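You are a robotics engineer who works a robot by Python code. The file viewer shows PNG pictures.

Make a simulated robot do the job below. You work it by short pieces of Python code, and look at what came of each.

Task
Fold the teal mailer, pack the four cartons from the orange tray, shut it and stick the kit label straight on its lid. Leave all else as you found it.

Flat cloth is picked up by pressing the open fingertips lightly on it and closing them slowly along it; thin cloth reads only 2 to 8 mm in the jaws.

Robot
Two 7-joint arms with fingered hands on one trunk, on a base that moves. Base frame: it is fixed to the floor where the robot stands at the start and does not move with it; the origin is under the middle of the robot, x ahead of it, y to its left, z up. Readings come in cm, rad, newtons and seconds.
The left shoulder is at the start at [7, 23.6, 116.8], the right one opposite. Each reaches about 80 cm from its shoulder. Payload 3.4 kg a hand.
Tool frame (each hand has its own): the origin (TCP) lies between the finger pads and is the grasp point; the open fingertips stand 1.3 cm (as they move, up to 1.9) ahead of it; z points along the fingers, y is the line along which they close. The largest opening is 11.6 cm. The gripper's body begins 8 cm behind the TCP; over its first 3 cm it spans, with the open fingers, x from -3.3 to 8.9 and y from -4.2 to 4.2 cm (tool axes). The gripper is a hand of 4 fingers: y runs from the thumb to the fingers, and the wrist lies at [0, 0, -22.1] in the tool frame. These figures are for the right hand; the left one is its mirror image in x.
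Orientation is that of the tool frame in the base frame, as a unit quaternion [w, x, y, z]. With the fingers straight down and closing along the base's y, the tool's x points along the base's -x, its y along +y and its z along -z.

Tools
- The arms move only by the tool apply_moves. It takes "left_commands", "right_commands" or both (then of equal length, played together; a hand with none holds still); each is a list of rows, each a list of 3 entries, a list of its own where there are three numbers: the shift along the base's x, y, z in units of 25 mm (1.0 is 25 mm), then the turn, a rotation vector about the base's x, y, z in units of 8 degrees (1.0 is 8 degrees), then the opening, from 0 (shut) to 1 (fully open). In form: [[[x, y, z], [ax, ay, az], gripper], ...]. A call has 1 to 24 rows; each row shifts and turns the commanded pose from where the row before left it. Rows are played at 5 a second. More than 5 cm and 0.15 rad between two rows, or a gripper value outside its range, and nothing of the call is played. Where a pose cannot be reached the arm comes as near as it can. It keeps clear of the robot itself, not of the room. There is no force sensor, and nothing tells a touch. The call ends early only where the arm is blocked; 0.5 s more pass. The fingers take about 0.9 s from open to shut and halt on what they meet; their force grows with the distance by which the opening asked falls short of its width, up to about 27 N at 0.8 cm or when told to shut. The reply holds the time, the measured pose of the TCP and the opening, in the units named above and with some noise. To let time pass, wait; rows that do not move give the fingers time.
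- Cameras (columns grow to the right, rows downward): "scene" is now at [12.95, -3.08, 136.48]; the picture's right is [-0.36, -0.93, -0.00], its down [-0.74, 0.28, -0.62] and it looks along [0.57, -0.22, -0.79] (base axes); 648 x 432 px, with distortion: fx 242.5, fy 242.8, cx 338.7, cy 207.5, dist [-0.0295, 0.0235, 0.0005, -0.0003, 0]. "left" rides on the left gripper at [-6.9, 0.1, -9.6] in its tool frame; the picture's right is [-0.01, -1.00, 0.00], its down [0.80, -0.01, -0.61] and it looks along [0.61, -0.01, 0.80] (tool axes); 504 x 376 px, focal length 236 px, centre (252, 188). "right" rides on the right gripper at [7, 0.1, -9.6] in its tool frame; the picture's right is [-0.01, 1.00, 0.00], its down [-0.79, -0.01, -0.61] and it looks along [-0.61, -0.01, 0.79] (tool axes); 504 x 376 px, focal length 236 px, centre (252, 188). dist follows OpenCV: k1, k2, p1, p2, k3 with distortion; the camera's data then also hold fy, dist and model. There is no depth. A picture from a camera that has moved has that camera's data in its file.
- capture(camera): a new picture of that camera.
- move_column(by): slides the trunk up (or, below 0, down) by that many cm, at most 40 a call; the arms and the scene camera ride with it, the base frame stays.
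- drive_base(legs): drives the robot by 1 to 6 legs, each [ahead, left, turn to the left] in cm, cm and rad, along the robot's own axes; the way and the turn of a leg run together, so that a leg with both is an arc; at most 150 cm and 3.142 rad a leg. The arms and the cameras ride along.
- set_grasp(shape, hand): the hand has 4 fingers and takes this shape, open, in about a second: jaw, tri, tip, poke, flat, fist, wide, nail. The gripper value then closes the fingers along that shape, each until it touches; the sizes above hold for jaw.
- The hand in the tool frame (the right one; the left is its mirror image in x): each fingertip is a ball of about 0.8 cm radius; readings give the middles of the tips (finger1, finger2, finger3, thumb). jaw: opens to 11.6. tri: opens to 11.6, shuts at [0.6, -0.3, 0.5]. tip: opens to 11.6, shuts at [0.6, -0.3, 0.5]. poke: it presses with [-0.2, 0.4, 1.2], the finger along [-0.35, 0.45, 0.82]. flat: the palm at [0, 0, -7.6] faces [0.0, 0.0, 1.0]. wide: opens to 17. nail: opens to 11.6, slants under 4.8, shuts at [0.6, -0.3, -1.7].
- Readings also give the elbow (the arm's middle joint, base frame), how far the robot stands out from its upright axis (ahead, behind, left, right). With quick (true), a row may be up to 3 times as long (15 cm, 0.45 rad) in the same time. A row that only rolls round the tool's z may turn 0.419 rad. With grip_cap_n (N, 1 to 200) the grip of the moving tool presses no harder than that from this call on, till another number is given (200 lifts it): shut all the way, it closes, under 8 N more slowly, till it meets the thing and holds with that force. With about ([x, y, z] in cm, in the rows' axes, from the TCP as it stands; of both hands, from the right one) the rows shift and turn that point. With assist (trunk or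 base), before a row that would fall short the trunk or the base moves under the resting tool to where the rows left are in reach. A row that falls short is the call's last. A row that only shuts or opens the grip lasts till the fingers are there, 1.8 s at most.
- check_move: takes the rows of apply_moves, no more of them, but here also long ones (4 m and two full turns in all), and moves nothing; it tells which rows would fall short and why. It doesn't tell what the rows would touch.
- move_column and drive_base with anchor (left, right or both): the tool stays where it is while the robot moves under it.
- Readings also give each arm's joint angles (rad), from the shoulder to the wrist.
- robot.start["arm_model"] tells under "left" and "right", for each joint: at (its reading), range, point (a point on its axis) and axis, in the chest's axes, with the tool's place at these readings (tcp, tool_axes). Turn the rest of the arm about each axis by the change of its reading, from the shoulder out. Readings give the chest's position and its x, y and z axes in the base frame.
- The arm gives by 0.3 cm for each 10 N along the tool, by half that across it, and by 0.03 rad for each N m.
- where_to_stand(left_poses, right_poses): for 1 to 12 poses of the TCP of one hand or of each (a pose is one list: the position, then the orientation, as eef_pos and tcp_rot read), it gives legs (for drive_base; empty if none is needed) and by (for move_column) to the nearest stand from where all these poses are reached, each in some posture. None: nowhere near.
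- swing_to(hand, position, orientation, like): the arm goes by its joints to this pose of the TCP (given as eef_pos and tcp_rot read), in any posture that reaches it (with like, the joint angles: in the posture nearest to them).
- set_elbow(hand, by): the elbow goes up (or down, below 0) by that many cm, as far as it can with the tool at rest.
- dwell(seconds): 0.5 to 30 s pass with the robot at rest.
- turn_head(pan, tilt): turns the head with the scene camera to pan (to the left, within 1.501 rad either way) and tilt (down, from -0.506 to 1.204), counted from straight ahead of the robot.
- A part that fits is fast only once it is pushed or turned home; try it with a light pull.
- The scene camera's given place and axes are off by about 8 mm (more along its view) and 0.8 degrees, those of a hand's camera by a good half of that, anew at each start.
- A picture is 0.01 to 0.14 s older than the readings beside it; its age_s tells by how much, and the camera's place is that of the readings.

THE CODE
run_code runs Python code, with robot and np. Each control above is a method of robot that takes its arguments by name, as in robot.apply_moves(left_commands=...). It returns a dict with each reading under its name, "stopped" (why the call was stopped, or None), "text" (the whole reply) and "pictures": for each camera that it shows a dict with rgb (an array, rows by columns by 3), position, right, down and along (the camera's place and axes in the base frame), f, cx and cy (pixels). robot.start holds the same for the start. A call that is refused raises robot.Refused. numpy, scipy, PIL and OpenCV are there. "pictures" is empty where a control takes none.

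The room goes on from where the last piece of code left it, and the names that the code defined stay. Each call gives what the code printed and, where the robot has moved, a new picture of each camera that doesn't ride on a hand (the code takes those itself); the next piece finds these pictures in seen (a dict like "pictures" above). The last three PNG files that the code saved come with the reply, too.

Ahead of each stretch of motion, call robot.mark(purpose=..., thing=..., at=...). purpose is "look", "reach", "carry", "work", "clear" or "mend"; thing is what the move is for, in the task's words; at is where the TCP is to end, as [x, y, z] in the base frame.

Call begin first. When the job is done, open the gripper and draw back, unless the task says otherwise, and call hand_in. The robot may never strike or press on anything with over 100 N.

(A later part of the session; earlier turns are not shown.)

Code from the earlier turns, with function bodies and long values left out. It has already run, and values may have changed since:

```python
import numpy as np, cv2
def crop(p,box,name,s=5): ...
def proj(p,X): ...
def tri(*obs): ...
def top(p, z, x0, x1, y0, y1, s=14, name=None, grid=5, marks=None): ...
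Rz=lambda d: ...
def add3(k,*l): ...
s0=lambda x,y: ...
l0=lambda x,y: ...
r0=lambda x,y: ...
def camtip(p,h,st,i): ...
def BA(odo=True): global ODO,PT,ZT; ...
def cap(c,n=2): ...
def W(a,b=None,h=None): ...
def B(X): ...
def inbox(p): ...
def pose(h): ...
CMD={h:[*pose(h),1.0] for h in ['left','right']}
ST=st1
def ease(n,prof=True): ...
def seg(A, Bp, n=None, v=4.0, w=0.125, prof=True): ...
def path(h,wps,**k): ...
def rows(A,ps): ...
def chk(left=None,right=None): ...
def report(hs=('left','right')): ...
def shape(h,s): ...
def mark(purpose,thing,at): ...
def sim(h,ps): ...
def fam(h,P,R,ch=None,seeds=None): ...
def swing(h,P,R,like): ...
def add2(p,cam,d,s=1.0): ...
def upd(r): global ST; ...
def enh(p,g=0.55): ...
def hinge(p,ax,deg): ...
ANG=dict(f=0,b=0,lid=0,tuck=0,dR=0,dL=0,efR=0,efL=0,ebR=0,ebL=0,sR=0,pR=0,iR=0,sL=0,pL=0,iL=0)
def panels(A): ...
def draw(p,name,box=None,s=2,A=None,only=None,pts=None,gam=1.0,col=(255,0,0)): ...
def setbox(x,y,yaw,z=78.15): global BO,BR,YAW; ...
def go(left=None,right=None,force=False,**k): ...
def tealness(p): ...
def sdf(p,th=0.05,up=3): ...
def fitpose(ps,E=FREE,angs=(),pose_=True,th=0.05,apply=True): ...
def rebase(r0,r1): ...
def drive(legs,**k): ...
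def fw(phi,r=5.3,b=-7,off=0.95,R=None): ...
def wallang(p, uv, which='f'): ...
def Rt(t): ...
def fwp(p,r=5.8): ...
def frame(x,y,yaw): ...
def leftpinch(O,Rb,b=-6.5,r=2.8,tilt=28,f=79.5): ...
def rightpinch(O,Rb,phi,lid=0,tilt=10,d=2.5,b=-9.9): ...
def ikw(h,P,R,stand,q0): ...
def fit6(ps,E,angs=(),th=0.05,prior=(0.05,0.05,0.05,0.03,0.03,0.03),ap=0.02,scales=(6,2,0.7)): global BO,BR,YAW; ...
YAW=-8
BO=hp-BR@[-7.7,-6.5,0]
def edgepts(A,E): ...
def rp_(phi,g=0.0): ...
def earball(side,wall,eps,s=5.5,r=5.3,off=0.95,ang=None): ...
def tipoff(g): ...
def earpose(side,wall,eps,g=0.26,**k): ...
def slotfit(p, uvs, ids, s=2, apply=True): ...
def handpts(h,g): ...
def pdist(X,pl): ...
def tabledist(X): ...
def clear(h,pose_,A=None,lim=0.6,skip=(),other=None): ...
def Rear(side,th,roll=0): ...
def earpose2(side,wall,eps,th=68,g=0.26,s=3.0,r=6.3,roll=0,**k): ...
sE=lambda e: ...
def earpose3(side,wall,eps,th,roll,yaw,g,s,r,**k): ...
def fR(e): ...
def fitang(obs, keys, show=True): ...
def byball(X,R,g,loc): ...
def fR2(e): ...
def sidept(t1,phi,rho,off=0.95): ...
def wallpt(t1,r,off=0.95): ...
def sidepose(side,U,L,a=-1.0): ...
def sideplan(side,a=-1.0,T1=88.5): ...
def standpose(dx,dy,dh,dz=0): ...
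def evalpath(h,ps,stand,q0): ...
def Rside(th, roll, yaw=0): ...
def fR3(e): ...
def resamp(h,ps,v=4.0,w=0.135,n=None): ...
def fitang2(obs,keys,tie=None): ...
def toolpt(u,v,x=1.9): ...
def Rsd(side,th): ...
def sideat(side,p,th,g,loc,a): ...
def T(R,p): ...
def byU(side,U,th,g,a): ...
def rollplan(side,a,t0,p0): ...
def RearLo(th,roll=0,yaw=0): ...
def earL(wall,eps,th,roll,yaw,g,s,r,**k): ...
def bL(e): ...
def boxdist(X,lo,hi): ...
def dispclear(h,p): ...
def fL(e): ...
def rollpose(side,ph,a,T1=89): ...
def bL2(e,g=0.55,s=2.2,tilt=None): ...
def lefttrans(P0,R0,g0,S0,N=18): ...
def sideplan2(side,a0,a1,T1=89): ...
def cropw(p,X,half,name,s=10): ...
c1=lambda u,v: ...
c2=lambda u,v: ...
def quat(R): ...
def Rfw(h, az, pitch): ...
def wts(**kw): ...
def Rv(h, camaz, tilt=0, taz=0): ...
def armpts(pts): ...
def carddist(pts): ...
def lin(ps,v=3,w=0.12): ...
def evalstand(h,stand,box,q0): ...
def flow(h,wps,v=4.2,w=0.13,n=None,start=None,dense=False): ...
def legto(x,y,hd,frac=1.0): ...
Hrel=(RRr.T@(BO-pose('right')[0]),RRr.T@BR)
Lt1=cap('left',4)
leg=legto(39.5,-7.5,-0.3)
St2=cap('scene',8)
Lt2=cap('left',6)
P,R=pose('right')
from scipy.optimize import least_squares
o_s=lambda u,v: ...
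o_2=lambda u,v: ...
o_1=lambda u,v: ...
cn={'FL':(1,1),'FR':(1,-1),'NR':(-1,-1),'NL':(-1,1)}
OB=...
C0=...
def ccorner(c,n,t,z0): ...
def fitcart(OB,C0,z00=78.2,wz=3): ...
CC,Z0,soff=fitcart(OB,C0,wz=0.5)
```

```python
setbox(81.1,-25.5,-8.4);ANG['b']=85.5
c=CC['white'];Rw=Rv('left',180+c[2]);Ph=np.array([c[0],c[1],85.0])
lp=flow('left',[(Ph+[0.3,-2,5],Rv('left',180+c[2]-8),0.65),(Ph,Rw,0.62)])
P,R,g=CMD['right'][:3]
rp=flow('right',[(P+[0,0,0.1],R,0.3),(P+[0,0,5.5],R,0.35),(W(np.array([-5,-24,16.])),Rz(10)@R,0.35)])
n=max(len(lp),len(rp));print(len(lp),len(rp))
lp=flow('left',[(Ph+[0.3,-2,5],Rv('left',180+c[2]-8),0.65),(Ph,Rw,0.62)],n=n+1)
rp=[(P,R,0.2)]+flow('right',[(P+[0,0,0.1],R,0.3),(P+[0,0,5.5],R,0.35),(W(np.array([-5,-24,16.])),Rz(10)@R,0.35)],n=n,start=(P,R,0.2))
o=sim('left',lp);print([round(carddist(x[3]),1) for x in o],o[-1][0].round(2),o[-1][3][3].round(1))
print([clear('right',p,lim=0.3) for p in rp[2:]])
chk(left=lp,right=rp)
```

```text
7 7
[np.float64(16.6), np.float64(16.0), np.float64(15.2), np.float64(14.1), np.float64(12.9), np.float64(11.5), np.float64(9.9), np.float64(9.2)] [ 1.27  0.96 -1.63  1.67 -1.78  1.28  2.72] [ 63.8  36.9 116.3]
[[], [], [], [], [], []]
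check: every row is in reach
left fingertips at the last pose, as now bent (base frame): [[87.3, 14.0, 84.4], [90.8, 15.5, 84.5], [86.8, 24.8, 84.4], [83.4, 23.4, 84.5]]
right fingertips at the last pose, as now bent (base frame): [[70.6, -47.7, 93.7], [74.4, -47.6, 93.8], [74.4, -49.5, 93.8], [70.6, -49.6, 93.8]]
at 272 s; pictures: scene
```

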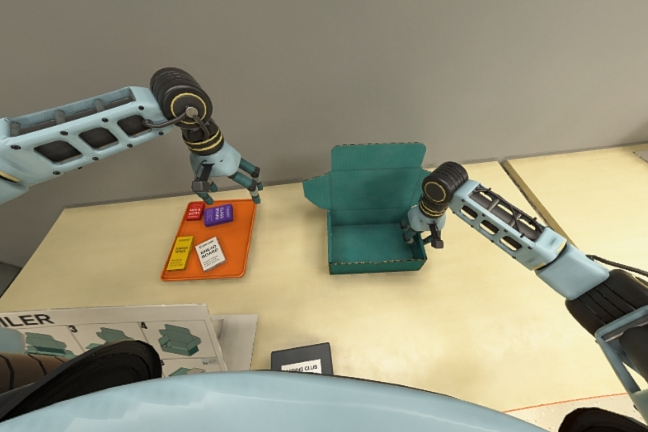

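```python
mark('reach','white carton',Ph)
go(left=lp,right=rp)
Lw=cap('left',5);crop(Lw,(0,0,504,376),'l.png',2)
o=sim('left',lin([tuple(CMD['left'][:3]),(Ph-[0,0,5.4],Rw,.6)]));print([round(carddist(x[3]),1) for x in o],o[-1][3][3].round(1))
```

```text
t 274.6 chest [ 39.9   -7.58 121.87]
left box [-0.59 45.33  6.84] err [ 0.13 -0.08 -0.01] [-0.   0.2 -0. ] w 7.1 q [ 1.2   1.49 -1.65  1.95 -1.77  1.17  2.78] elb [ 66.  38. 120.]
   tips(box) [[0.06, 40.58, 6.39], [3.32, 42.68, 6.43], [-1.33, 50.09, 6.33], [-4.4, 47.96, 6.37]]
right box [ -5.13 -24.05  16.06] err [-0.13 -0.03  0.06] [ 0.2 -0.3  0. ] w 4.02 q [ 0.77  1.1  -0.81  1.96  1.26 -1.71 -1.19] elb [ 43. -58. 113.]
   tips(box) [[-7.47, -21.58, 15.61], [-3.79, -21.04, 15.59], [-2.72, -26.5, 15.61], [-6.53, -27.11, 15.58]]
[np.float64(7.8), np.float64(6.4)] [ 64.4  35.7 114.2]
at 275 s; pictures: scene, l.png
```

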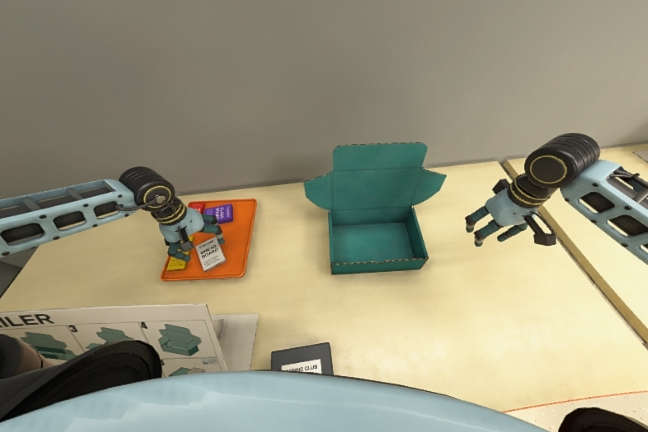

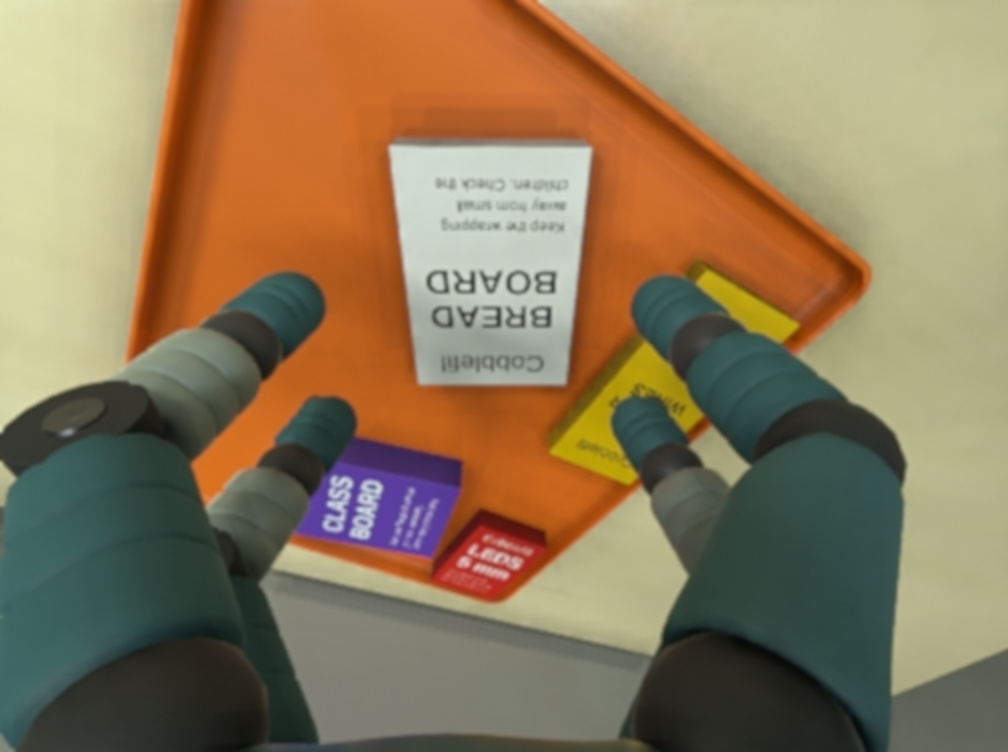

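```python
print(sim('left',[tuple(CMD['left'][:3])])[0][3].round(1))
q,e,a,pts=ikw('left',*pose('left'),standpose(0,0,0),ST['left_q']);print(pts.round(1),carddist(pts))
crop(Lw,(140,200,300,310),'a.png',7);crop(Lw,(265,110,445,260),'b.png',6);crop(Lw,(180,55,310,205),'c.png',6)
```

```text
[[ 46.6   9.5 121.9]
 [ 46.6  16.2 121.9]
 [ 51.1  22.9 120.5]
 [ 63.8  36.9 116.3]
 [ 72.4  32.9 113. ]
 [ 87.   19.5 107.2]
 [ 87.   19.5 101.7]]
[[ 51.3   6.7 121.9]
 [ 53.3  13.1 121.9]
 [ 56.4  20.7 121.6]
 [ 66.   37.4 119.6]
 [ 74.1  33.1 115.3]
 [ 87.2  19.4 107.1]
 [ 87.2  19.4 101.6]] 11.837919268623496
at 275 s; pictures: a.png, b.png, c.png
```

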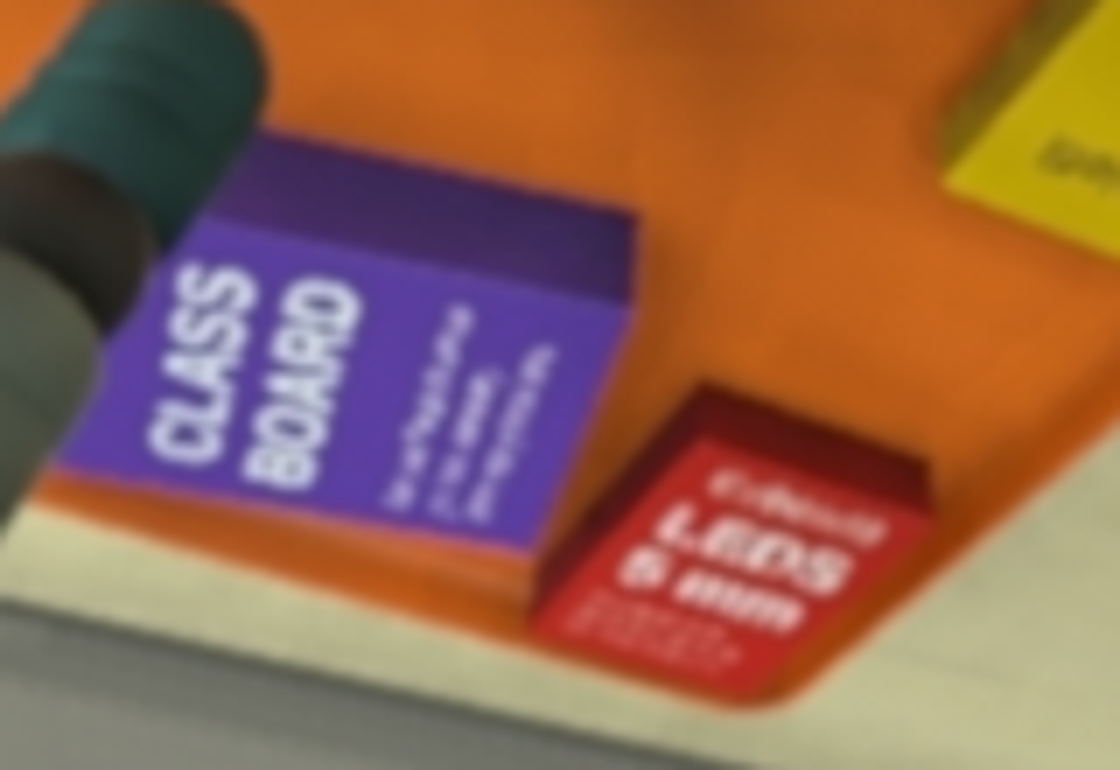

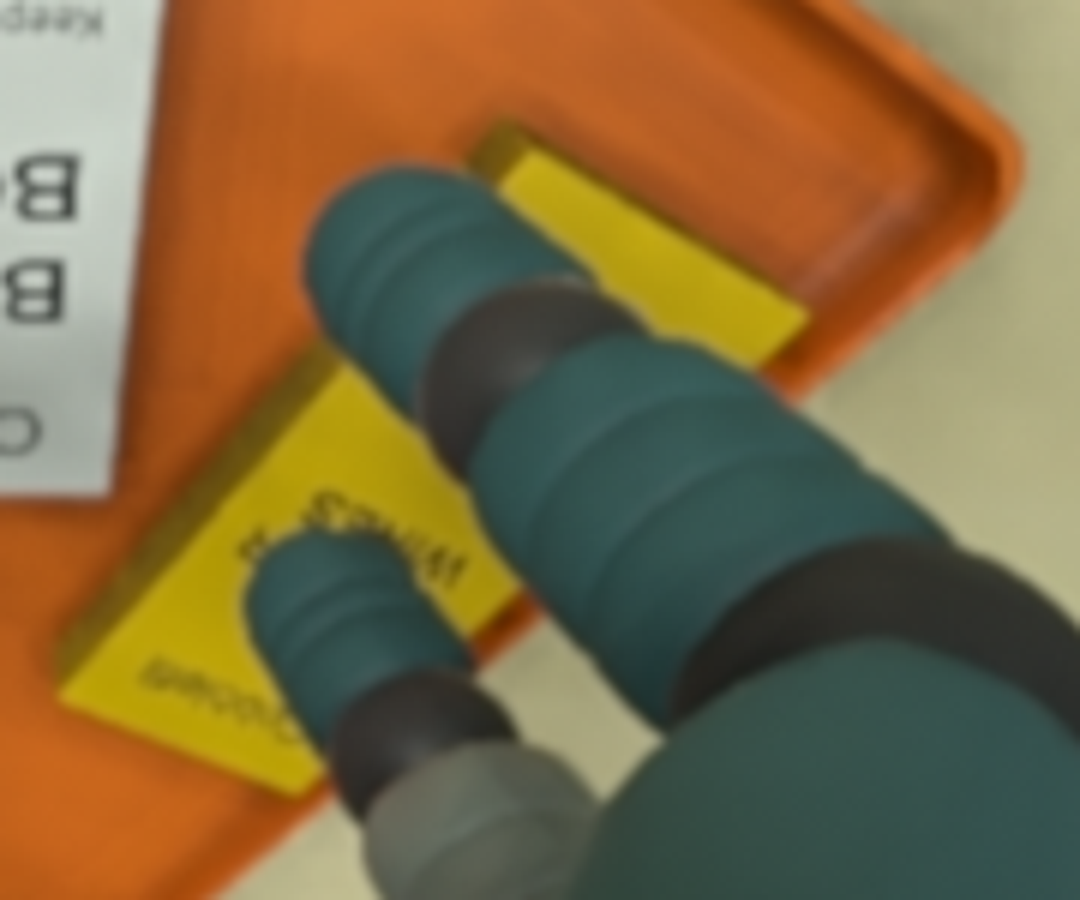

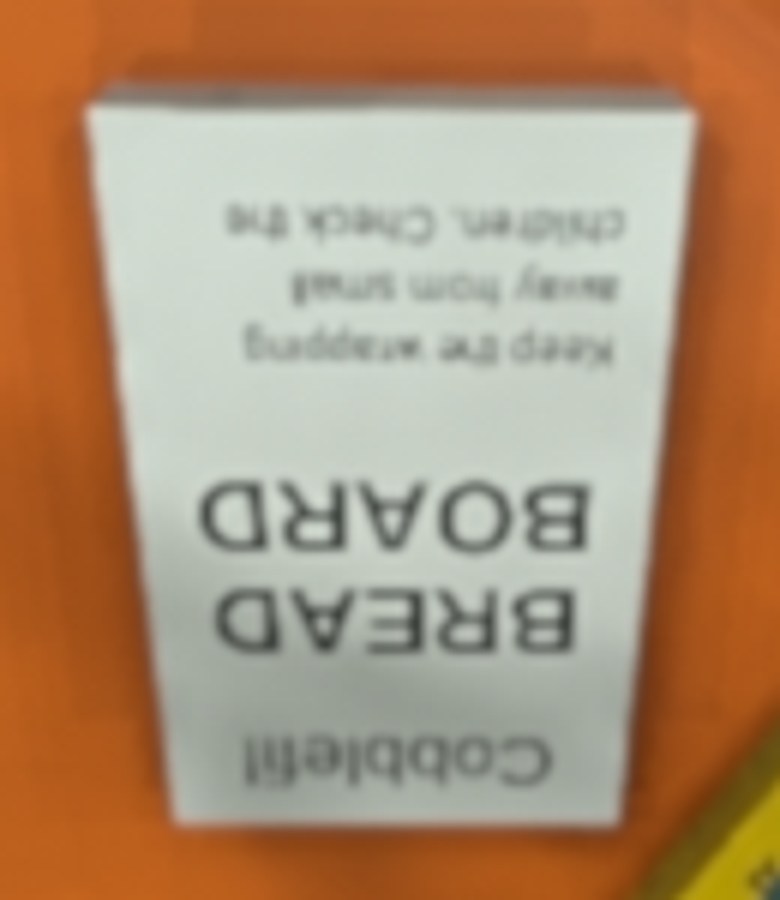

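```python
def sim(h,ps):
    q=ST[h+'_q'];out=[];st=standpose(0,0,0)
    for p in ps:
        q,e,a,pts=ikw(h,p[0],p[1],st,q);out.append((q,e,a,pts))
    return out
oa=lambda u,v:(Lw,140+u/7-.5,200+v/7-.5);ob=lambda u,v:(Lw,265+u/6-.5,110+v/6-.5);oc=lambda u,v:(Lw,180+u/6-.5,55+v/6-.5)
OB['white']+=[('NR',1,oc(87,105)),('NL',1,oc(698,110)),('FR',1,oc(175,826)),('FL',1,oc(620,826)),('NR',0,oc(112,84)),('NL',0,oc(668,90))]
OB['yellow']+=[('NR',1,ob(535,148)),('NL',1,ob(810,318)),('FR',1,ob(57,698)),('FL',1,ob(298,797)),('NR',0,ob(508,120)),('FR',0,ob(58,645))]
OB['purple']+=[('NL',1,oa(634,308)),('NL',0,oa(640,212)),('FL',1,oa(531,556))]
OB['red']+=[('NR',1,oa(702,438)),('NR',0,oa(705,380)),('NL',1,oa(935,517)),('NL',0,oa(928,460)),('FR',1,oa(527,632)),('FR',0,oa(535,578)),('FL',1,oa(752,702))]
CC,Z0,soff=fitcart(OB,CC,wz=0.5)
top(Lw,Z0+1.2,76,110,8,37,s=30,name='a.png')
o=sim('left',lin([tuple(CMD['left'][:3]),(Ph-[0,0,5.4],Rw,.6)]));print([round(carddist(x[3]),1) for x in o],o[-1][3][3].round(1))
```

```text
rms 0.53 off,z0 [ 0.04  0.01  0.23 78.65]
white [86.97 19.51 23.02  8.63  5.77  1.08]
yellow [88.83 27.79 -5.34  9.96  4.51  0.95]
purple [99.83 18.32  5.06  5.78  7.88  1.66]
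red [102.92  25.85  -6.14   6.07   4.13   1.03]
[np.float64(10.8), np.float64(9.8)] [ 67.5  36.4 118.1]
at 275 s; pictures: a.png
```

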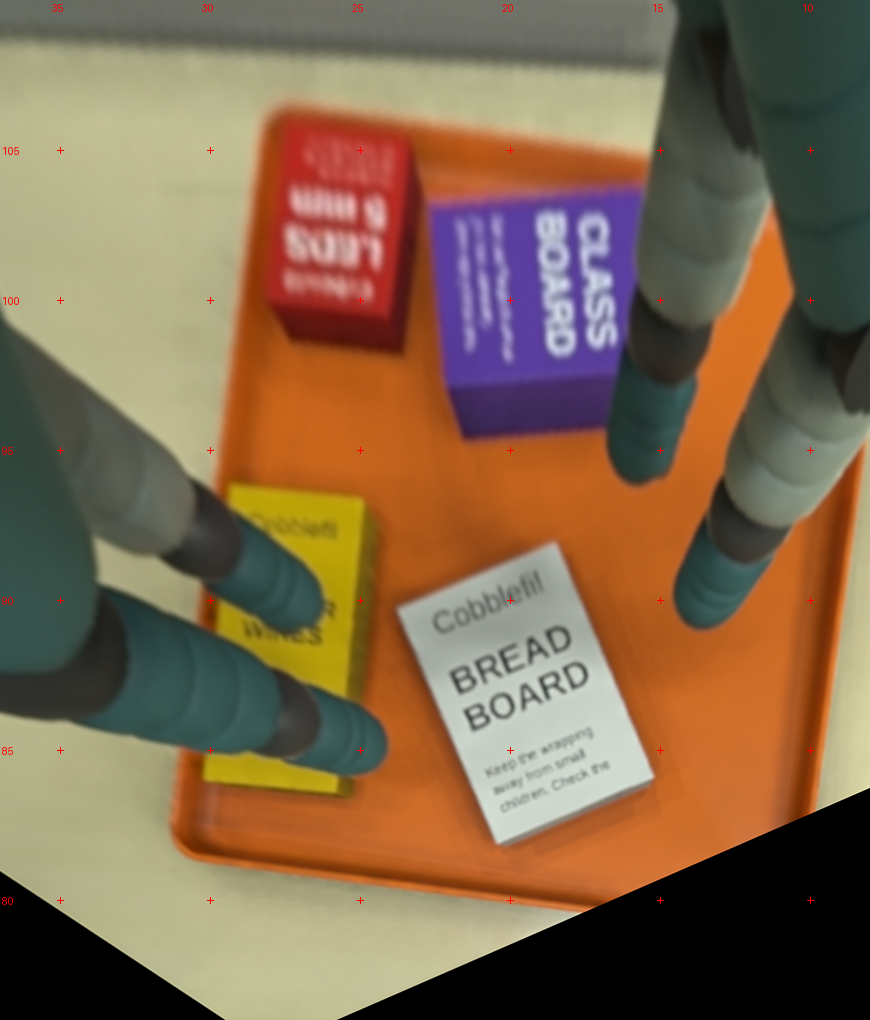

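```python
c=CC['white'];Rw=Rv('left',180+c[2]);Pg=np.array([c[0]-0.1,c[1]+0.05,79.65])
mark('reach','white carton',Pg)
go(left=flow('left',[(Pg+[0,0,1.0],Rw,0.62),(Pg,Rw,0.62)],v=2.2))
print(pose('left')[0],(pose('left')[0]+ST['left_tips']@pose('left')[1].T).round(2))
Lw2=cap('left',3);crop(Lw2,(0,0,504,376),'l.png',2)
```

```text
t 275.8 chest [ 39.84  -7.66 121.73]
left box [-0.79 45.36  1.66] err [ 0.07 -0.08  0.16] [0.1 0.2 0.2] w 7.12 q [ 1.1   1.4  -1.7   1.84 -1.83  1.03  2.79] elb [ 67.  36. 118.]
   tips(box) [[-0.14, 40.6, 1.2], [3.15, 42.64, 1.25], [-1.52, 50.12, 1.16], [-4.59, 48.0, 1.2]]
right box [ -5.14 -24.06  16.06] err [-0.15 -0.04  0.06] [ 0.2 -0.3 -0. ] w 4.02 q [ 0.77  1.09 -0.81  1.96  1.26 -1.71 -1.19] elb [ 43. -58. 113.]
   tips(box) [[-7.49, -21.59, 15.61], [-3.8, -21.05, 15.6], [-2.73, -26.5, 15.61], [-6.54, -27.12, 15.59]]
[86.94148331 19.48486222 79.81136438] [[86.89 14.69 79.35]
 [90.45 16.23 79.4 ]
 [86.92 24.31 79.31]
 [83.57 22.65 79.35]]
at 276 s; pictures: scene, l.png
```

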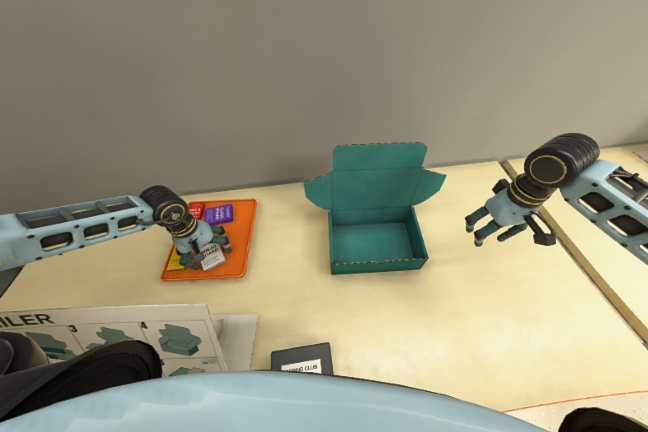

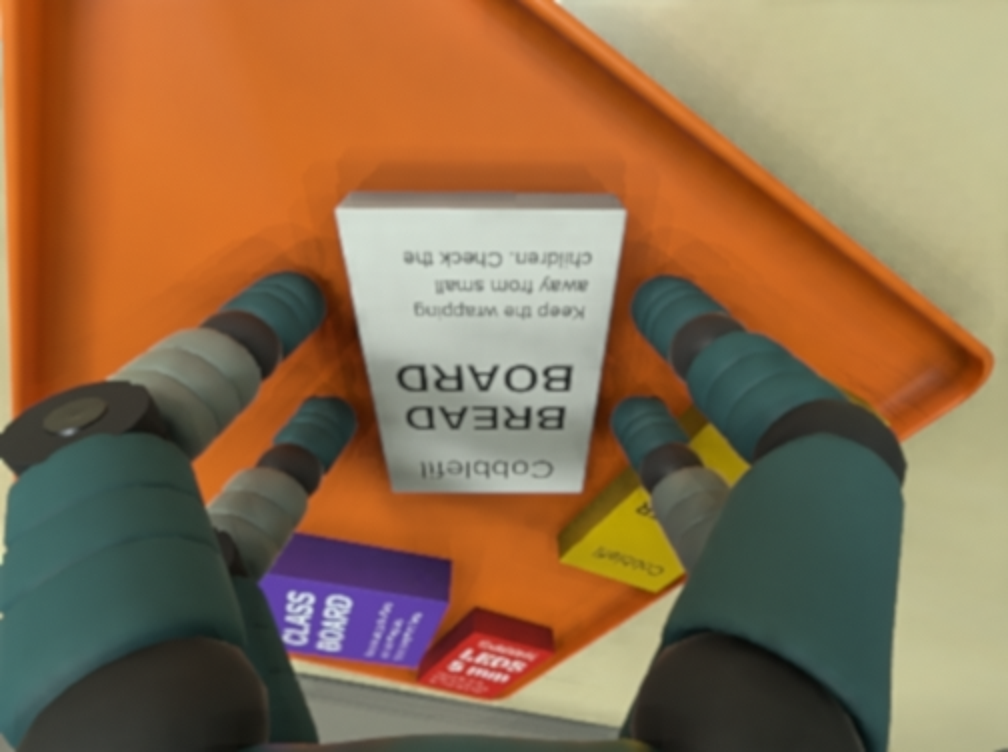

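```python
w2=lambda u,v:(Lw2,u/2-.5,v/2-.5)
for a,b in [(oc(87,105),w2(335,207)),(oc(698,110),w2(627,210)),(oc(112,84),w2(354,192)),(oc(668,90),w2(607,195)),(oc(175,826),w2(392,492)),(oc(620,826),w2(582,492))]: print(tri(a,b)[0].round(2))
P,R,g=CMD['left'][:3];P=P+[0,0,0.1]
go(left=[(P,R,0.55),(P,R,0.3)],grip_cap_n=12)
print(pose('left')[0],(pose('left')[0]+ST['left_tips']@pose('left')[1].T).round(2))
Pb=W(np.array([0.3,4.4,1.55]));Rb=Rv('left',180+YAW)
lp=flow('left',[(P+[0,-0.3,3],R,0.3),(W(np.array([-0.5,33,11.5])),Rv('left',195),0.3),(W(np.array([0,10,12.5])),Rv('left',175),0.3),(Pb+[0,0,8.8],Rb,0.3)])
o=sim('left',lp+[(Pb+[0,0,4],Rb),(Pb,Rb)]);print(len(lp),[round(carddist(x[3]),1) for x in o]);print(np.array([x[0] for x in o])[[0,-3,-1]].round(2),o[-1][3][3].round(1),max(x[1] for x in o))
print([clear('left',p,lim=1) for p in lp],clear('left',(Pb,Rb,0.6),lim=1))
```

```text
[84.21 15.1  79.29]
[81.86 20.53 79.55]
[84.31 15.14 77.82]
[82.   20.49 78.08]
[92.25 18.51 79.51]
[89.84 23.92 79.63]
t 276.7 chest [ 39.82  -7.65 121.72]
left box [-0.82 45.37  1.71] err [ 0.04 -0.06  0.11] [0.1 0.1 0.2] w 5.24 q [ 1.1   1.4  -1.7   1.85 -1.83  1.03  2.79] elb [ 67.  37. 118.]
   tips(box) [[-0.7, 41.57, 1.26], [2.53, 43.54, 1.23], [-1.0, 49.3, 1.22], [-4.17, 47.31, 1.35]]
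right box [ -5.14 -24.06  16.06] err [-0.15 -0.04  0.06] [ 0.2 -0.3 -0. ] w 4.02 q [ 0.77  1.09 -0.81  1.96  1.26 -1.71 -1.19] elb [ 43. -58. 113.]
   tips(box) [[-7.49, -21.58, 15.61], [-3.81, -21.04, 15.6], [-2.73, -26.5, 15.61], [-6.54, -27.11, 15.58]]
[86.91256479 19.5042203  79.85841716] [[86.48 15.73 79.41]
 [89.96 17.2  79.38]
 [87.31 23.42 79.37]
 [83.88 21.92 79.5 ]]
13 [np.float64(10.4), np.float64(11.8), np.float64(12.8), np.float64(13.4), np.float64(13.3), np.float64(9.5), np.float64(7.9), np.float64(7.5), np.float64(8.0), np.float64(8.3), np.float64(8.7), np.float64(8.7), np.float64(8.7), np.float64(7.5), np.float64(6.5)]
[[ 1.13  1.44 -1.67  1.89 -1.81  1.09  2.79]
 [ 1.01  0.2  -1.24  1.5  -2.14  1.71  2.9 ]
 [ 0.91  0.16 -1.33  1.33 -2.23  1.51  2.83]] [ 74.8   8.2 105.4] 0.0017077979588685213
[[], [], [], [], [], [], [], [], [], [], [], [], []] [(0.16, 'tipc+', 'base'), (0.16, 'tipc-', 'base'), (0.16, 'tipo+', 'base'), (0.16, 'tipo-', 'base'), (0.55, 'tipc+', 'table'), (0.55, 'tipc-', 'table'), (0.55, 'tipo+', 'table'), (0.55, 'tipo-', 'table'), (0.84, 'finc-', 'iL'), (0.84, 'fino-', 'iL'), (0.94, 'finc-', 'efL'), (0.94, 'fino-', 'ebL'), (0.99, 'finc+', 'base'), (0.99, 'finc-', 'base'), (0.99, 'fino+', 'base'), (0.99, 'fino-', 'base')]
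at 277 s; pictures: scene
```

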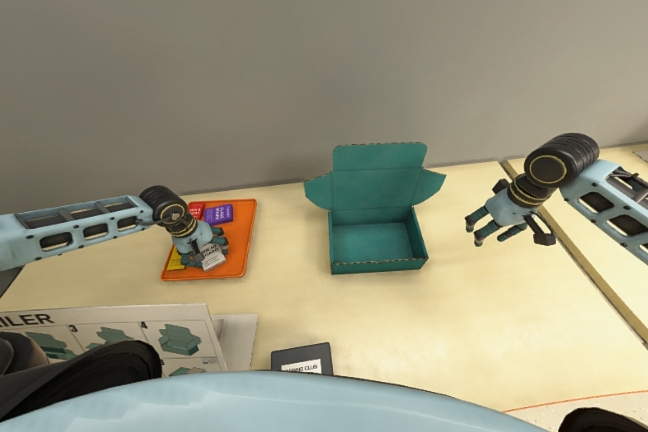

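```python
P,R,g=CMD['left'][:3]
Pb=W(np.array([0.4,-3.3,1.75]));Rb=Rv('left',90+YAW)
mark('carry','white carton',Pb)
go(left=[(P+[0,0,0.7],R,g),(P+[0,-0.1,2.2],R,g),(P+[0,-0.3,3.2],R,g)])
Lw3=cap('left',2);crop(Lw3,(0,0,504,376),'l.png',2)
lp=flow('left',[(W(np.array([-0.5,33,11.5])),Rv('left',168),0.3),(W(np.array([-0.3,10,12.5])),Rv('left',110),0.3),(W(np.array([0.2,-2.5,11])),Rb,0.3)],w=0.14)
o=sim('left',lp+[(Pb+[0,0,4],Rb),(Pb,Rb)]);print(len(lp),[float(round(carddist(x[3]),1)) for x in o]);print(np.array([x[0] for x in o])[[0,-3,-1]].round(2),o[-1][3][3].round(1),max(x[1] for x in o))
print([clear('left',p,lim=1) for p in lp],clear('left',(Pb,Rb,0.6),lim=1))
```

```text
t 277.8 chest [ 39.88  -7.62 121.72]
left box [-0.74 45.15  4.69] err [ 0.09  0.01 -0.11] [-0.1  0.2  0.2] w 5.24 q [ 1.14  1.46 -1.65  1.92 -1.81  1.12  2.8 ] elb [ 67.  37. 119.]
   tips(box) [[-0.62, 41.35, 4.26], [2.61, 43.31, 4.21], [-0.92, 49.08, 4.19], [-4.09, 47.09, 4.33]]
right box [ -5.   -23.99  15.99] err [ 0.    0.01 -0.01] [ 0.2 -0.2  0.1] w 4.02 q [ 0.78  1.09 -0.81  1.96  1.26 -1.71 -1.19] elb [ 43. -58. 113.]
   tips(box) [[-7.35, -21.52, 15.54], [-3.67, -20.97, 15.52], [-2.58, -26.43, 15.53], [-6.4, -27.05, 15.51]]
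17 [11.3, 12.2, 12.9, 13.5, 13.8, 14.0, 14.1, 14.2, 14.2, 14.3, 14.5, 14.5, 14.5, 14.5, 14.4, 14.2, 14.1, 12.7, 11.5]
[[ 1.16  1.44 -1.64  1.95 -1.81  1.16  2.76]
 [ 1.35 -0.02 -1.63  1.22 -1.76  1.45  1.41]
 [ 1.19 -0.14 -1.72  0.95 -1.83  1.28  1.31]] [ 74.9  -0.5 111.4] 0.00020167273879485216
[[], [], [], [], [], [], [], [], [], [], [], [], [], [], [], [], []] [(0.36, 'tipc+', 'base'), (0.36, 'tipc-', 'base'), (0.36, 'tipo+', 'base'), (0.36, 'tipo-', 'base'), (0.75, 'tipc+', 'table'), (0.75, 'tipc-', 'table'), (0.75, 'tipo+', 'table'), (0.75, 'tipo-', 'table')]
at 278 s; pictures: scene, l.png
```

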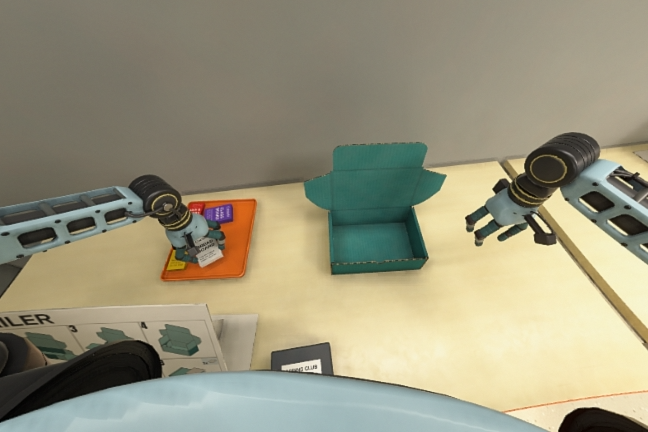

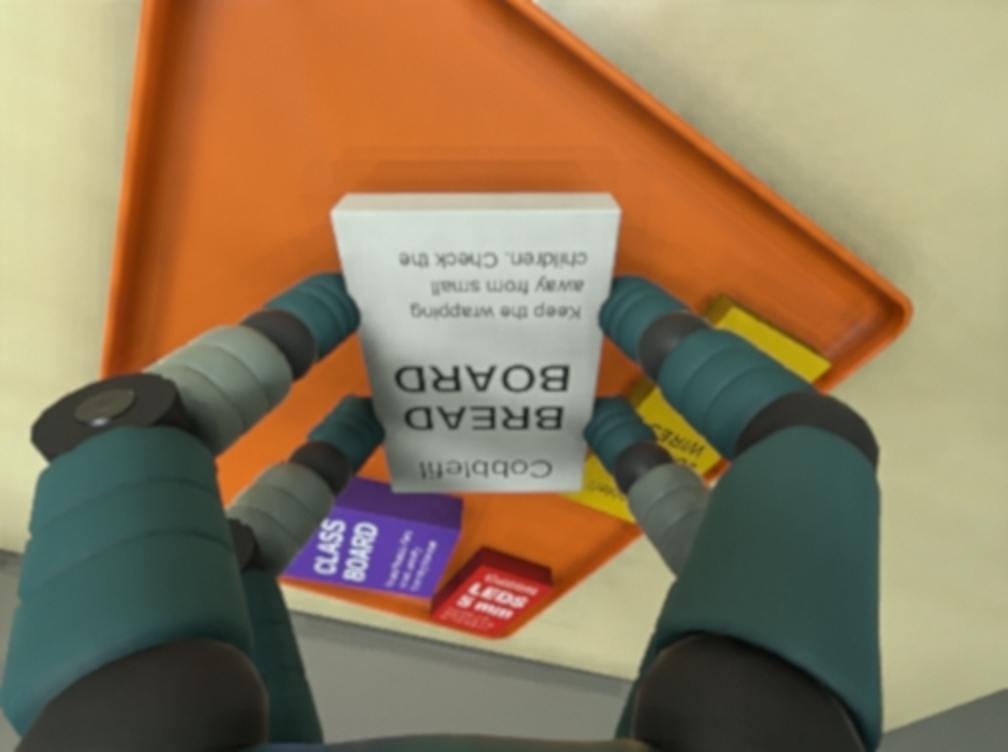

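```python
go(left=lp)
Lb=cap('left',3);draw(Lb,'l.png',None,2)
```

```text
t 282.4 chest [ 39.97  -7.75 121.95]
left box [ 0.34 -2.61 10.85] err [ 0.12 -0.13 -0.15] [-0.2  0.1  0.1] w 5.22 q [ 1.37 -0.01 -1.66  1.24 -1.74  1.42  1.42] elb [ 78.   2. 116.]
   tips(box) [[-2.97, -0.72, 10.41], [-2.98, -4.5, 10.39], [3.78, -4.52, 10.36], [3.74, -0.78, 10.47]]
right box [ -5.14 -24.22  16.06] err [-0.17 -0.2   0.06] [ 0.4 -0.2 -0. ] w 4.02 q [ 0.77  1.09 -0.81  1.96  1.26 -1.71 -1.19] elb [ 44. -58. 113.]
   tips(box) [[-7.48, -21.75, 15.61], [-3.8, -21.21, 15.6], [-2.73, -26.66, 15.6], [-6.54, -27.28, 15.57]]
at 282 s; pictures: scene, l.png
```

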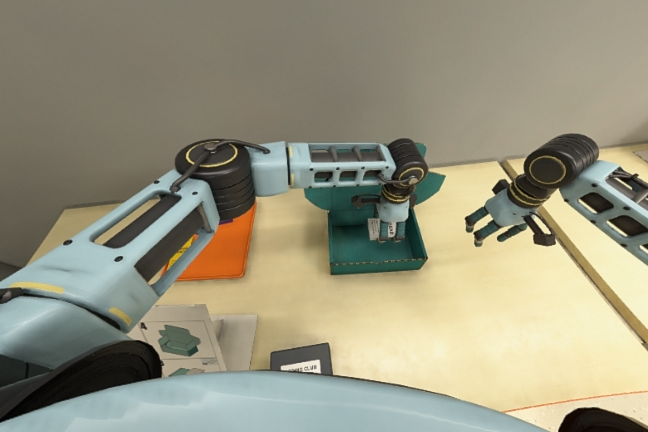

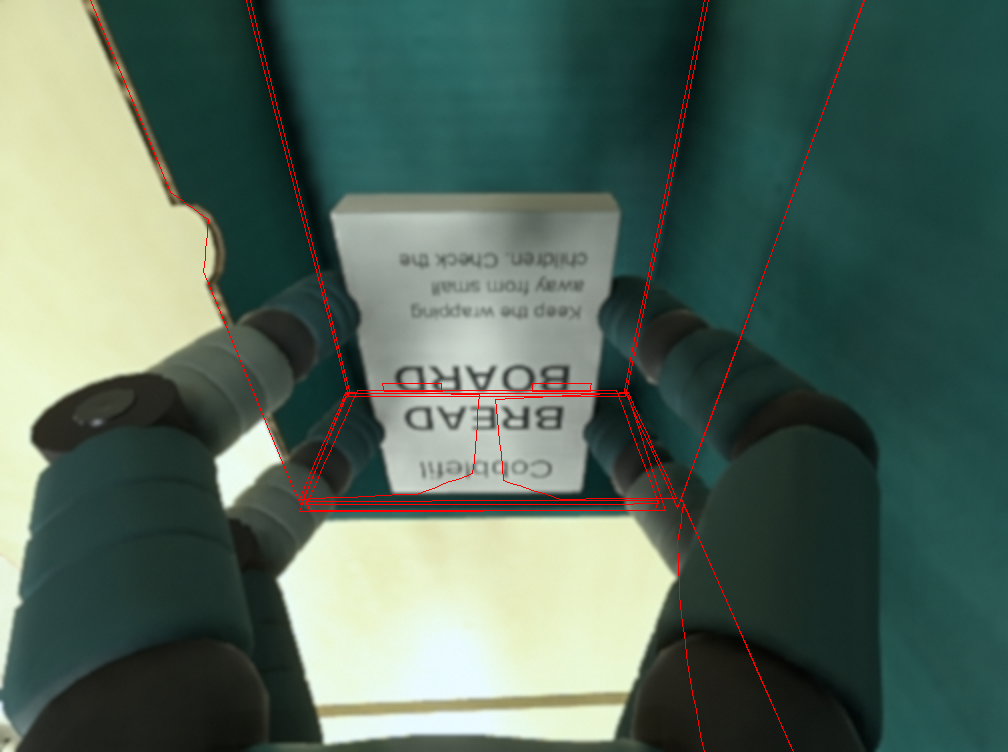

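```python
Pb=W(np.array([0.3,-3.3,1.7]))
go(left=flow('left',[(Pb+[0,0,4],Rb,0.3),(Pb+[0,0,0.9],Rb,0.3)],v=3.5)+[(Pb+[0,0,0.2],Rb,0.3),(Pb,Rb,0.3),(Pb,Rb,0.6)])
Lb=cap('left',2);crop(Lb,(0,0,504,376),'l.png',2)
c=CC['purple'];Rp_=Rv('left',90+c[2]);Ph=np.array([c[0]-0.15,c[1]+0.3,84.5])
lp=flow('left',[(Pb+[0,0,3],Rb,0.6),(W(np.array([0,-1.5,10.5])),Rb,0.6),(W(np.array([0,12,13])),Rb,0.6),(W(np.array([2.5,27,11.5])),Rv('left',88),0.6),(Ph+[-1,-2,2],Rp_,0.6),(Ph,Rp_,0.6)],v=4.6)
o=sim('left',lp);print(len(lp),[float(round(carddist(x[3]),1)) for x in o]);print(np.array([x[0] for x in o])[[0,-3,-1]].round(2),o[-1][3][3].round(1),max(x[1] for x in o))
print([clear('left',p,lim=1) for p in lp])
```

```text
t 284.6 chest [ 39.95  -7.76 121.95]
left box [ 0.41 -3.3   1.59] err [ 0.11 -0.01 -0.11] [ 0.1 -0.   0.1] w 6.88 q [ 1.21 -0.13 -1.76  0.98 -1.81  1.26  1.33] elb [ 75.  -0. 112.]
   tips(box) [[-3.96, -1.38, 1.1], [-3.84, -5.28, 1.11], [4.72, -5.18, 1.05], [4.65, -1.56, 1.19]]
right box [ -5.13 -24.23  16.05] err [-0.16 -0.21  0.05] [ 0.4 -0.2 -0. ] w 4.02 q [ 0.77  1.09 -0.81  1.96  1.26 -1.71 -1.19] elb [ 43. -58. 113.]
   tips(box) [[-7.48, -21.76, 15.61], [-3.8, -21.21, 15.59], [-2.72, -26.67, 15.59], [-6.53, -27.29, 15.56]]
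15 [12.7, 13.9, 14.9, 15.3, 15.5, 15.6, 15.7, 15.6, 15.5, 15.4, 15.3, 15.3, 15.1, 14.7, 14.3]
[[ 1.25 -0.11 -1.73  1.03 -1.79  1.3   1.35]
 [ 1.37  1.13 -1.69  1.55 -1.65  1.27  0.8 ]
 [ 1.31  1.1  -1.7   1.32 -1.6   1.2   0.63]] [ 74.   30.7 117.7] 0.0001876476599917514
[[], [], [], [], [], [], [], [], [], [], [], [], [], [], []]
at 285 s; pictures: scene, l.png
```

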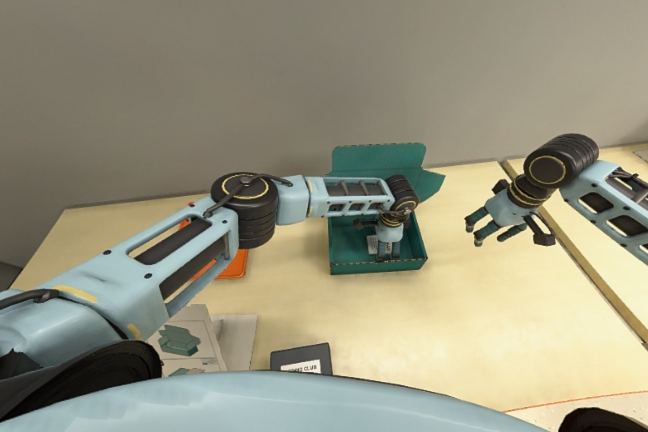

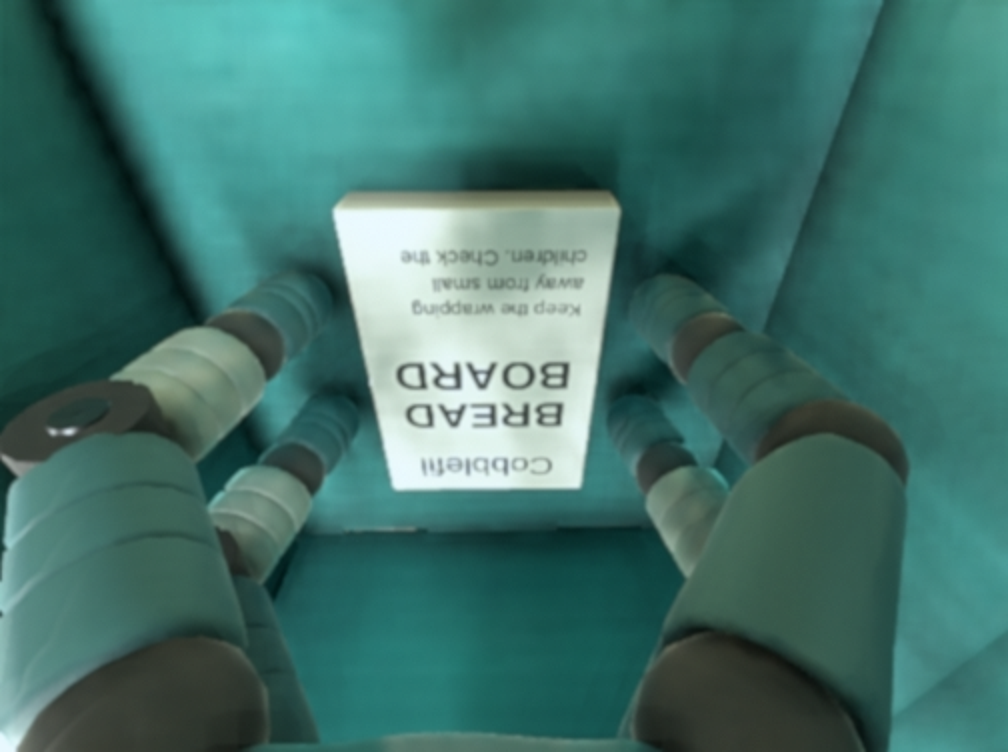

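```python
mark('reach','purple carton',Ph)
go(left=lp)
Lp1=cap('left',5);crop(Lp1,(0,0,504,376),'l.png',2);top(Lp1,80.1,90,110,10,32,s=44,name='a.png',grid=2)
```

```text
t 288.9 chest [ 39.95  -7.65 121.93]
left box [12.08 46.38  6.31] err [ 0.15 -0.   -0.04] [ 0.  -0.   0.1] w 6.88 q [ 1.28  1.1  -1.65  1.33 -1.62  1.21  0.64] elb [ 74.  31. 118.]
   tips(box) [[7.39, 47.22, 5.82], [8.41, 43.46, 5.83], [16.71, 45.55, 5.77], [15.8, 49.05, 5.9]]
right box [ -5.02 -23.92  16.04] err [-0.01  0.08  0.04] [-0.2 -0.   0.1] w 4.02 q [ 0.77  1.09 -0.81  1.96  1.25 -1.71 -1.19] elb [ 44. -58. 113.]
   tips(box) [[-7.37, -21.46, 15.58], [-3.69, -20.91, 15.55], [-2.6, -26.36, 15.6], [-6.41, -26.99, 15.59]]
at 289 s; pictures: scene, l.png, a.png
```

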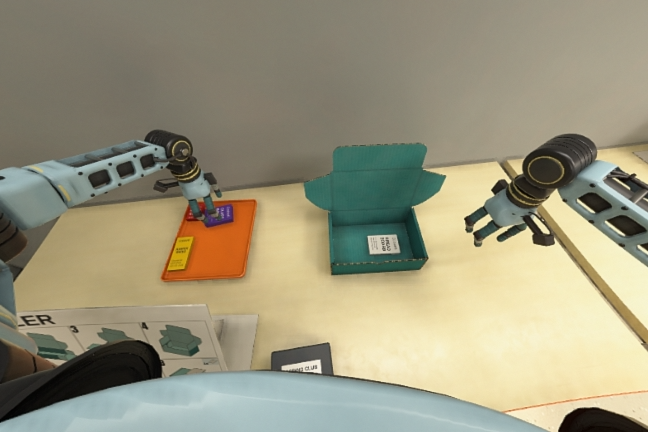

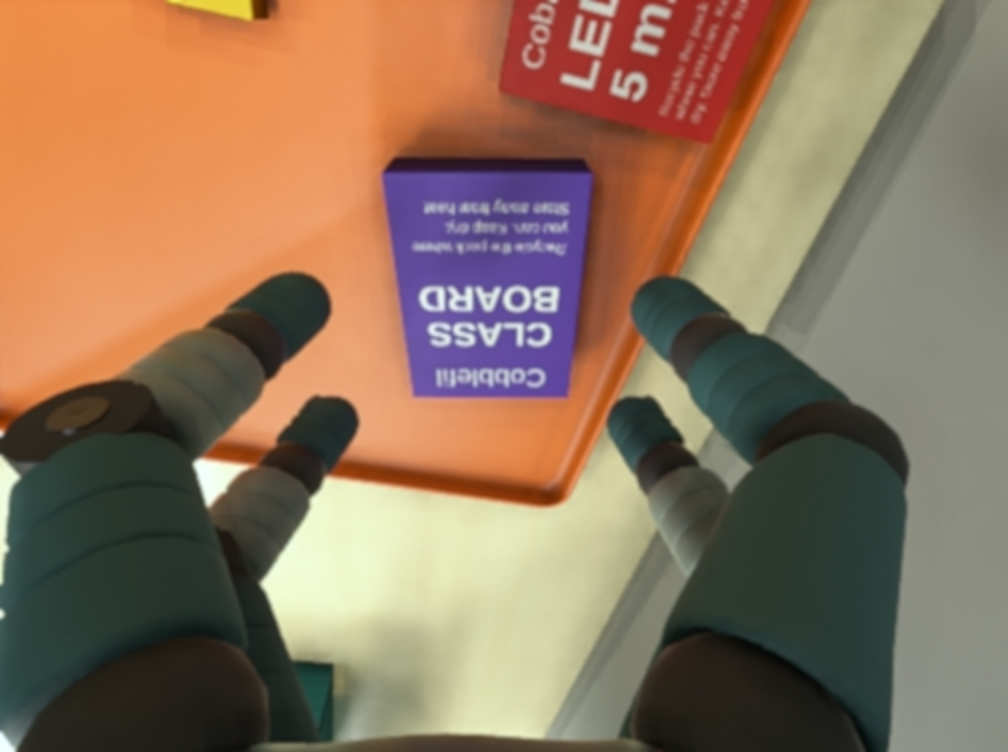

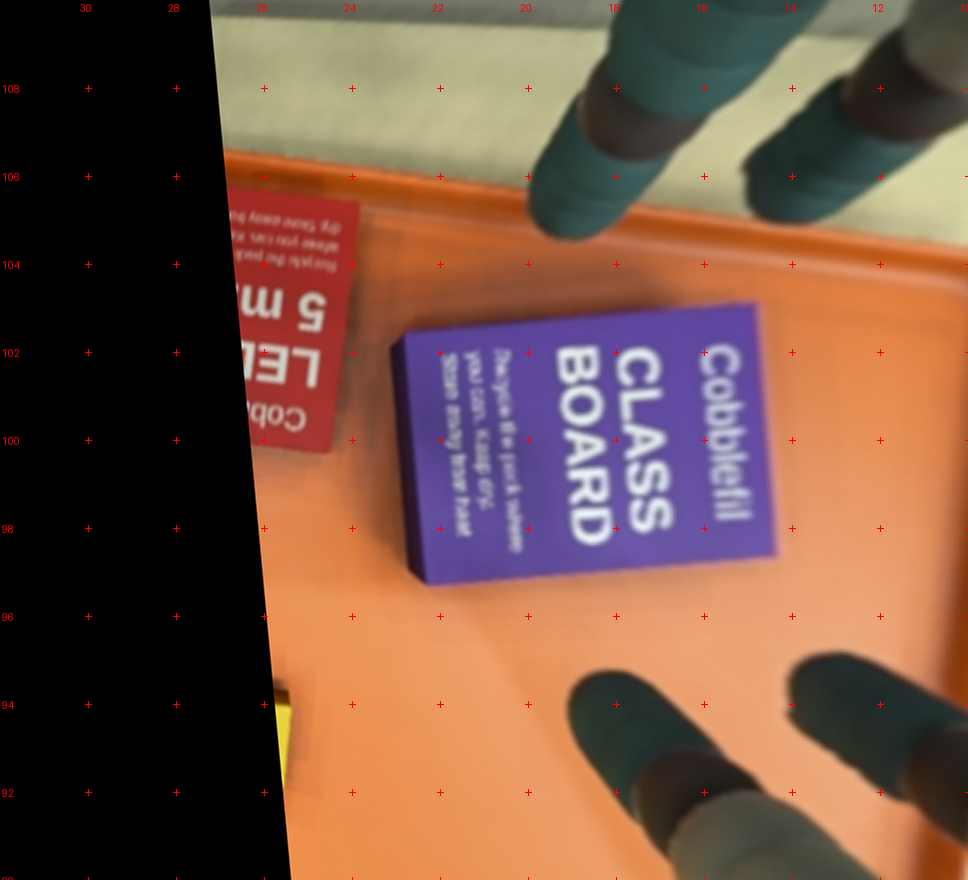

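```python
Rp_=Rv('left',94.6);Pg=np.array([99.9-0.04-0.3,19.1,79.95])
mark('reach','purple carton',Pg)
go(left=flow('left',[(Pg+[0,0,1.5],Rp_,0.575),(Pg,Rp_,0.575)],v=2.2))
print(pose('left')[0],(pose('left')[0]+ST['left_tips']@pose('left')[1].T).round(2))
Lp2=cap('left',2);crop(Lp2,(0,0,504,376),'l.png',2)
```

```text
t 290.2 chest [ 39.95  -7.5  121.72]
left box [11.99 46.72  1.85] err [ 0.23 -0.13  0.05] [-0.1  0.1 -0. ] w 6.54 q [ 1.24  1.04 -1.73  1.23 -1.59  1.1   0.59] elb [ 74.  29. 116.]
   tips(box) [[7.55, 47.75, 1.37], [8.44, 43.89, 1.33], [16.45, 45.8, 1.35], [15.51, 49.33, 1.4]]
right box [ -5.03 -23.92  16.06] err [-0.01  0.08  0.06] [-0.2 -0.1  0.1] w 4.02 q [ 0.78  1.09 -0.81  1.96  1.26 -1.72 -1.19] elb [ 43. -58. 113.]
   tips(box) [[-7.38, -21.46, 15.6], [-3.7, -20.91, 15.57], [-2.61, -26.36, 15.63], [-6.42, -26.99, 15.61]]
[99.78614681 18.96580293 79.99849028] [[ 95.55  20.63  79.52]
 [ 95.86  16.69  79.48]
 [104.06  17.41  79.5 ]
 [103.65  21.04  79.55]]
at 290 s; pictures: scene, l.png
```

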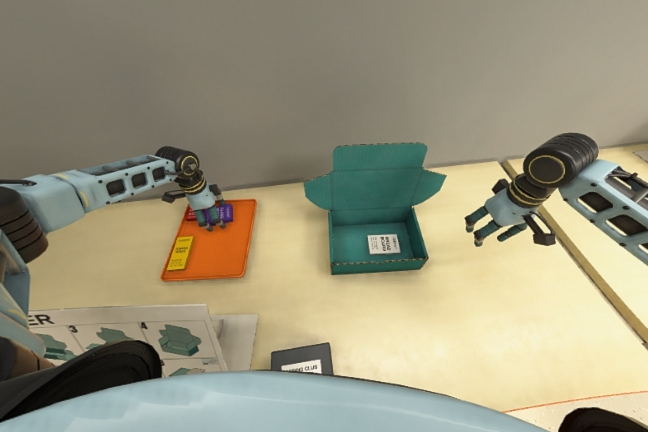

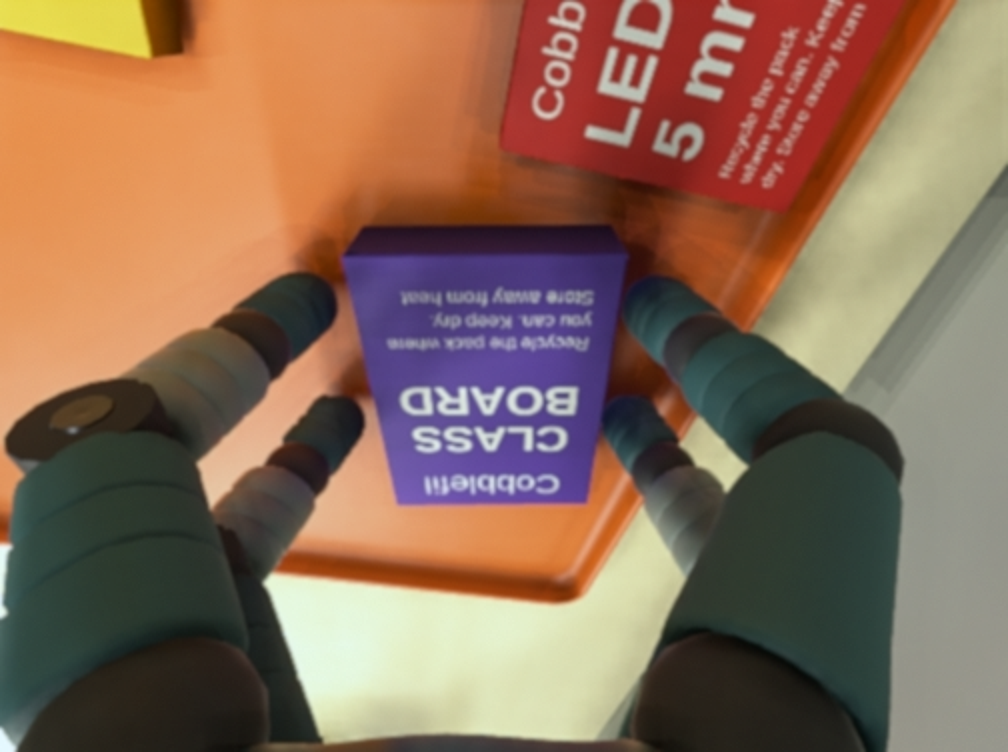

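```python
P,R,g=CMD['left'][:3]
go(left=[(P,R,0.3)],rep=False)
Pb=W(np.array([0.3,-2.85,3.2]));mark('carry','purple carton',Pb)
go(left=[(P+[0,0,0.7],R,0.3),(P+[-0.1,0,2.2],R,0.3),(P+[-0.3,-0.1,3.4],R,0.3)])
Lp3=cap('left',2);crop(Lp3,(0,0,504,376),'l.png',2)
```

```text
t 292.2 chest [ 39.95  -7.5  121.72]
left box [11.72 46.56  5.17] err [ 0.24 -0.15 -0.03] [-0.   0.1  0. ] w 5.15 q [ 1.3   1.1  -1.71  1.33 -1.61  1.17  0.62] elb [ 74.  31. 118.]
   tips(box) [[7.91, 47.55, 4.69], [8.76, 43.96, 4.63], [15.45, 45.48, 4.65], [14.52, 49.02, 4.75]]
right box [ -5.01 -23.92  16.04] err [0.   0.08 0.04] [-0.2 -0.   0.1] w 4.02 q [ 0.78  1.09 -0.81  1.96  1.26 -1.72 -1.19] elb [ 44. -58. 113.]
   tips(box) [[-7.37, -21.46, 15.58], [-3.69, -20.91, 15.55], [-2.6, -26.36, 15.6], [-6.41, -26.99, 15.59]]
at 292 s; pictures: scene, l.png
```

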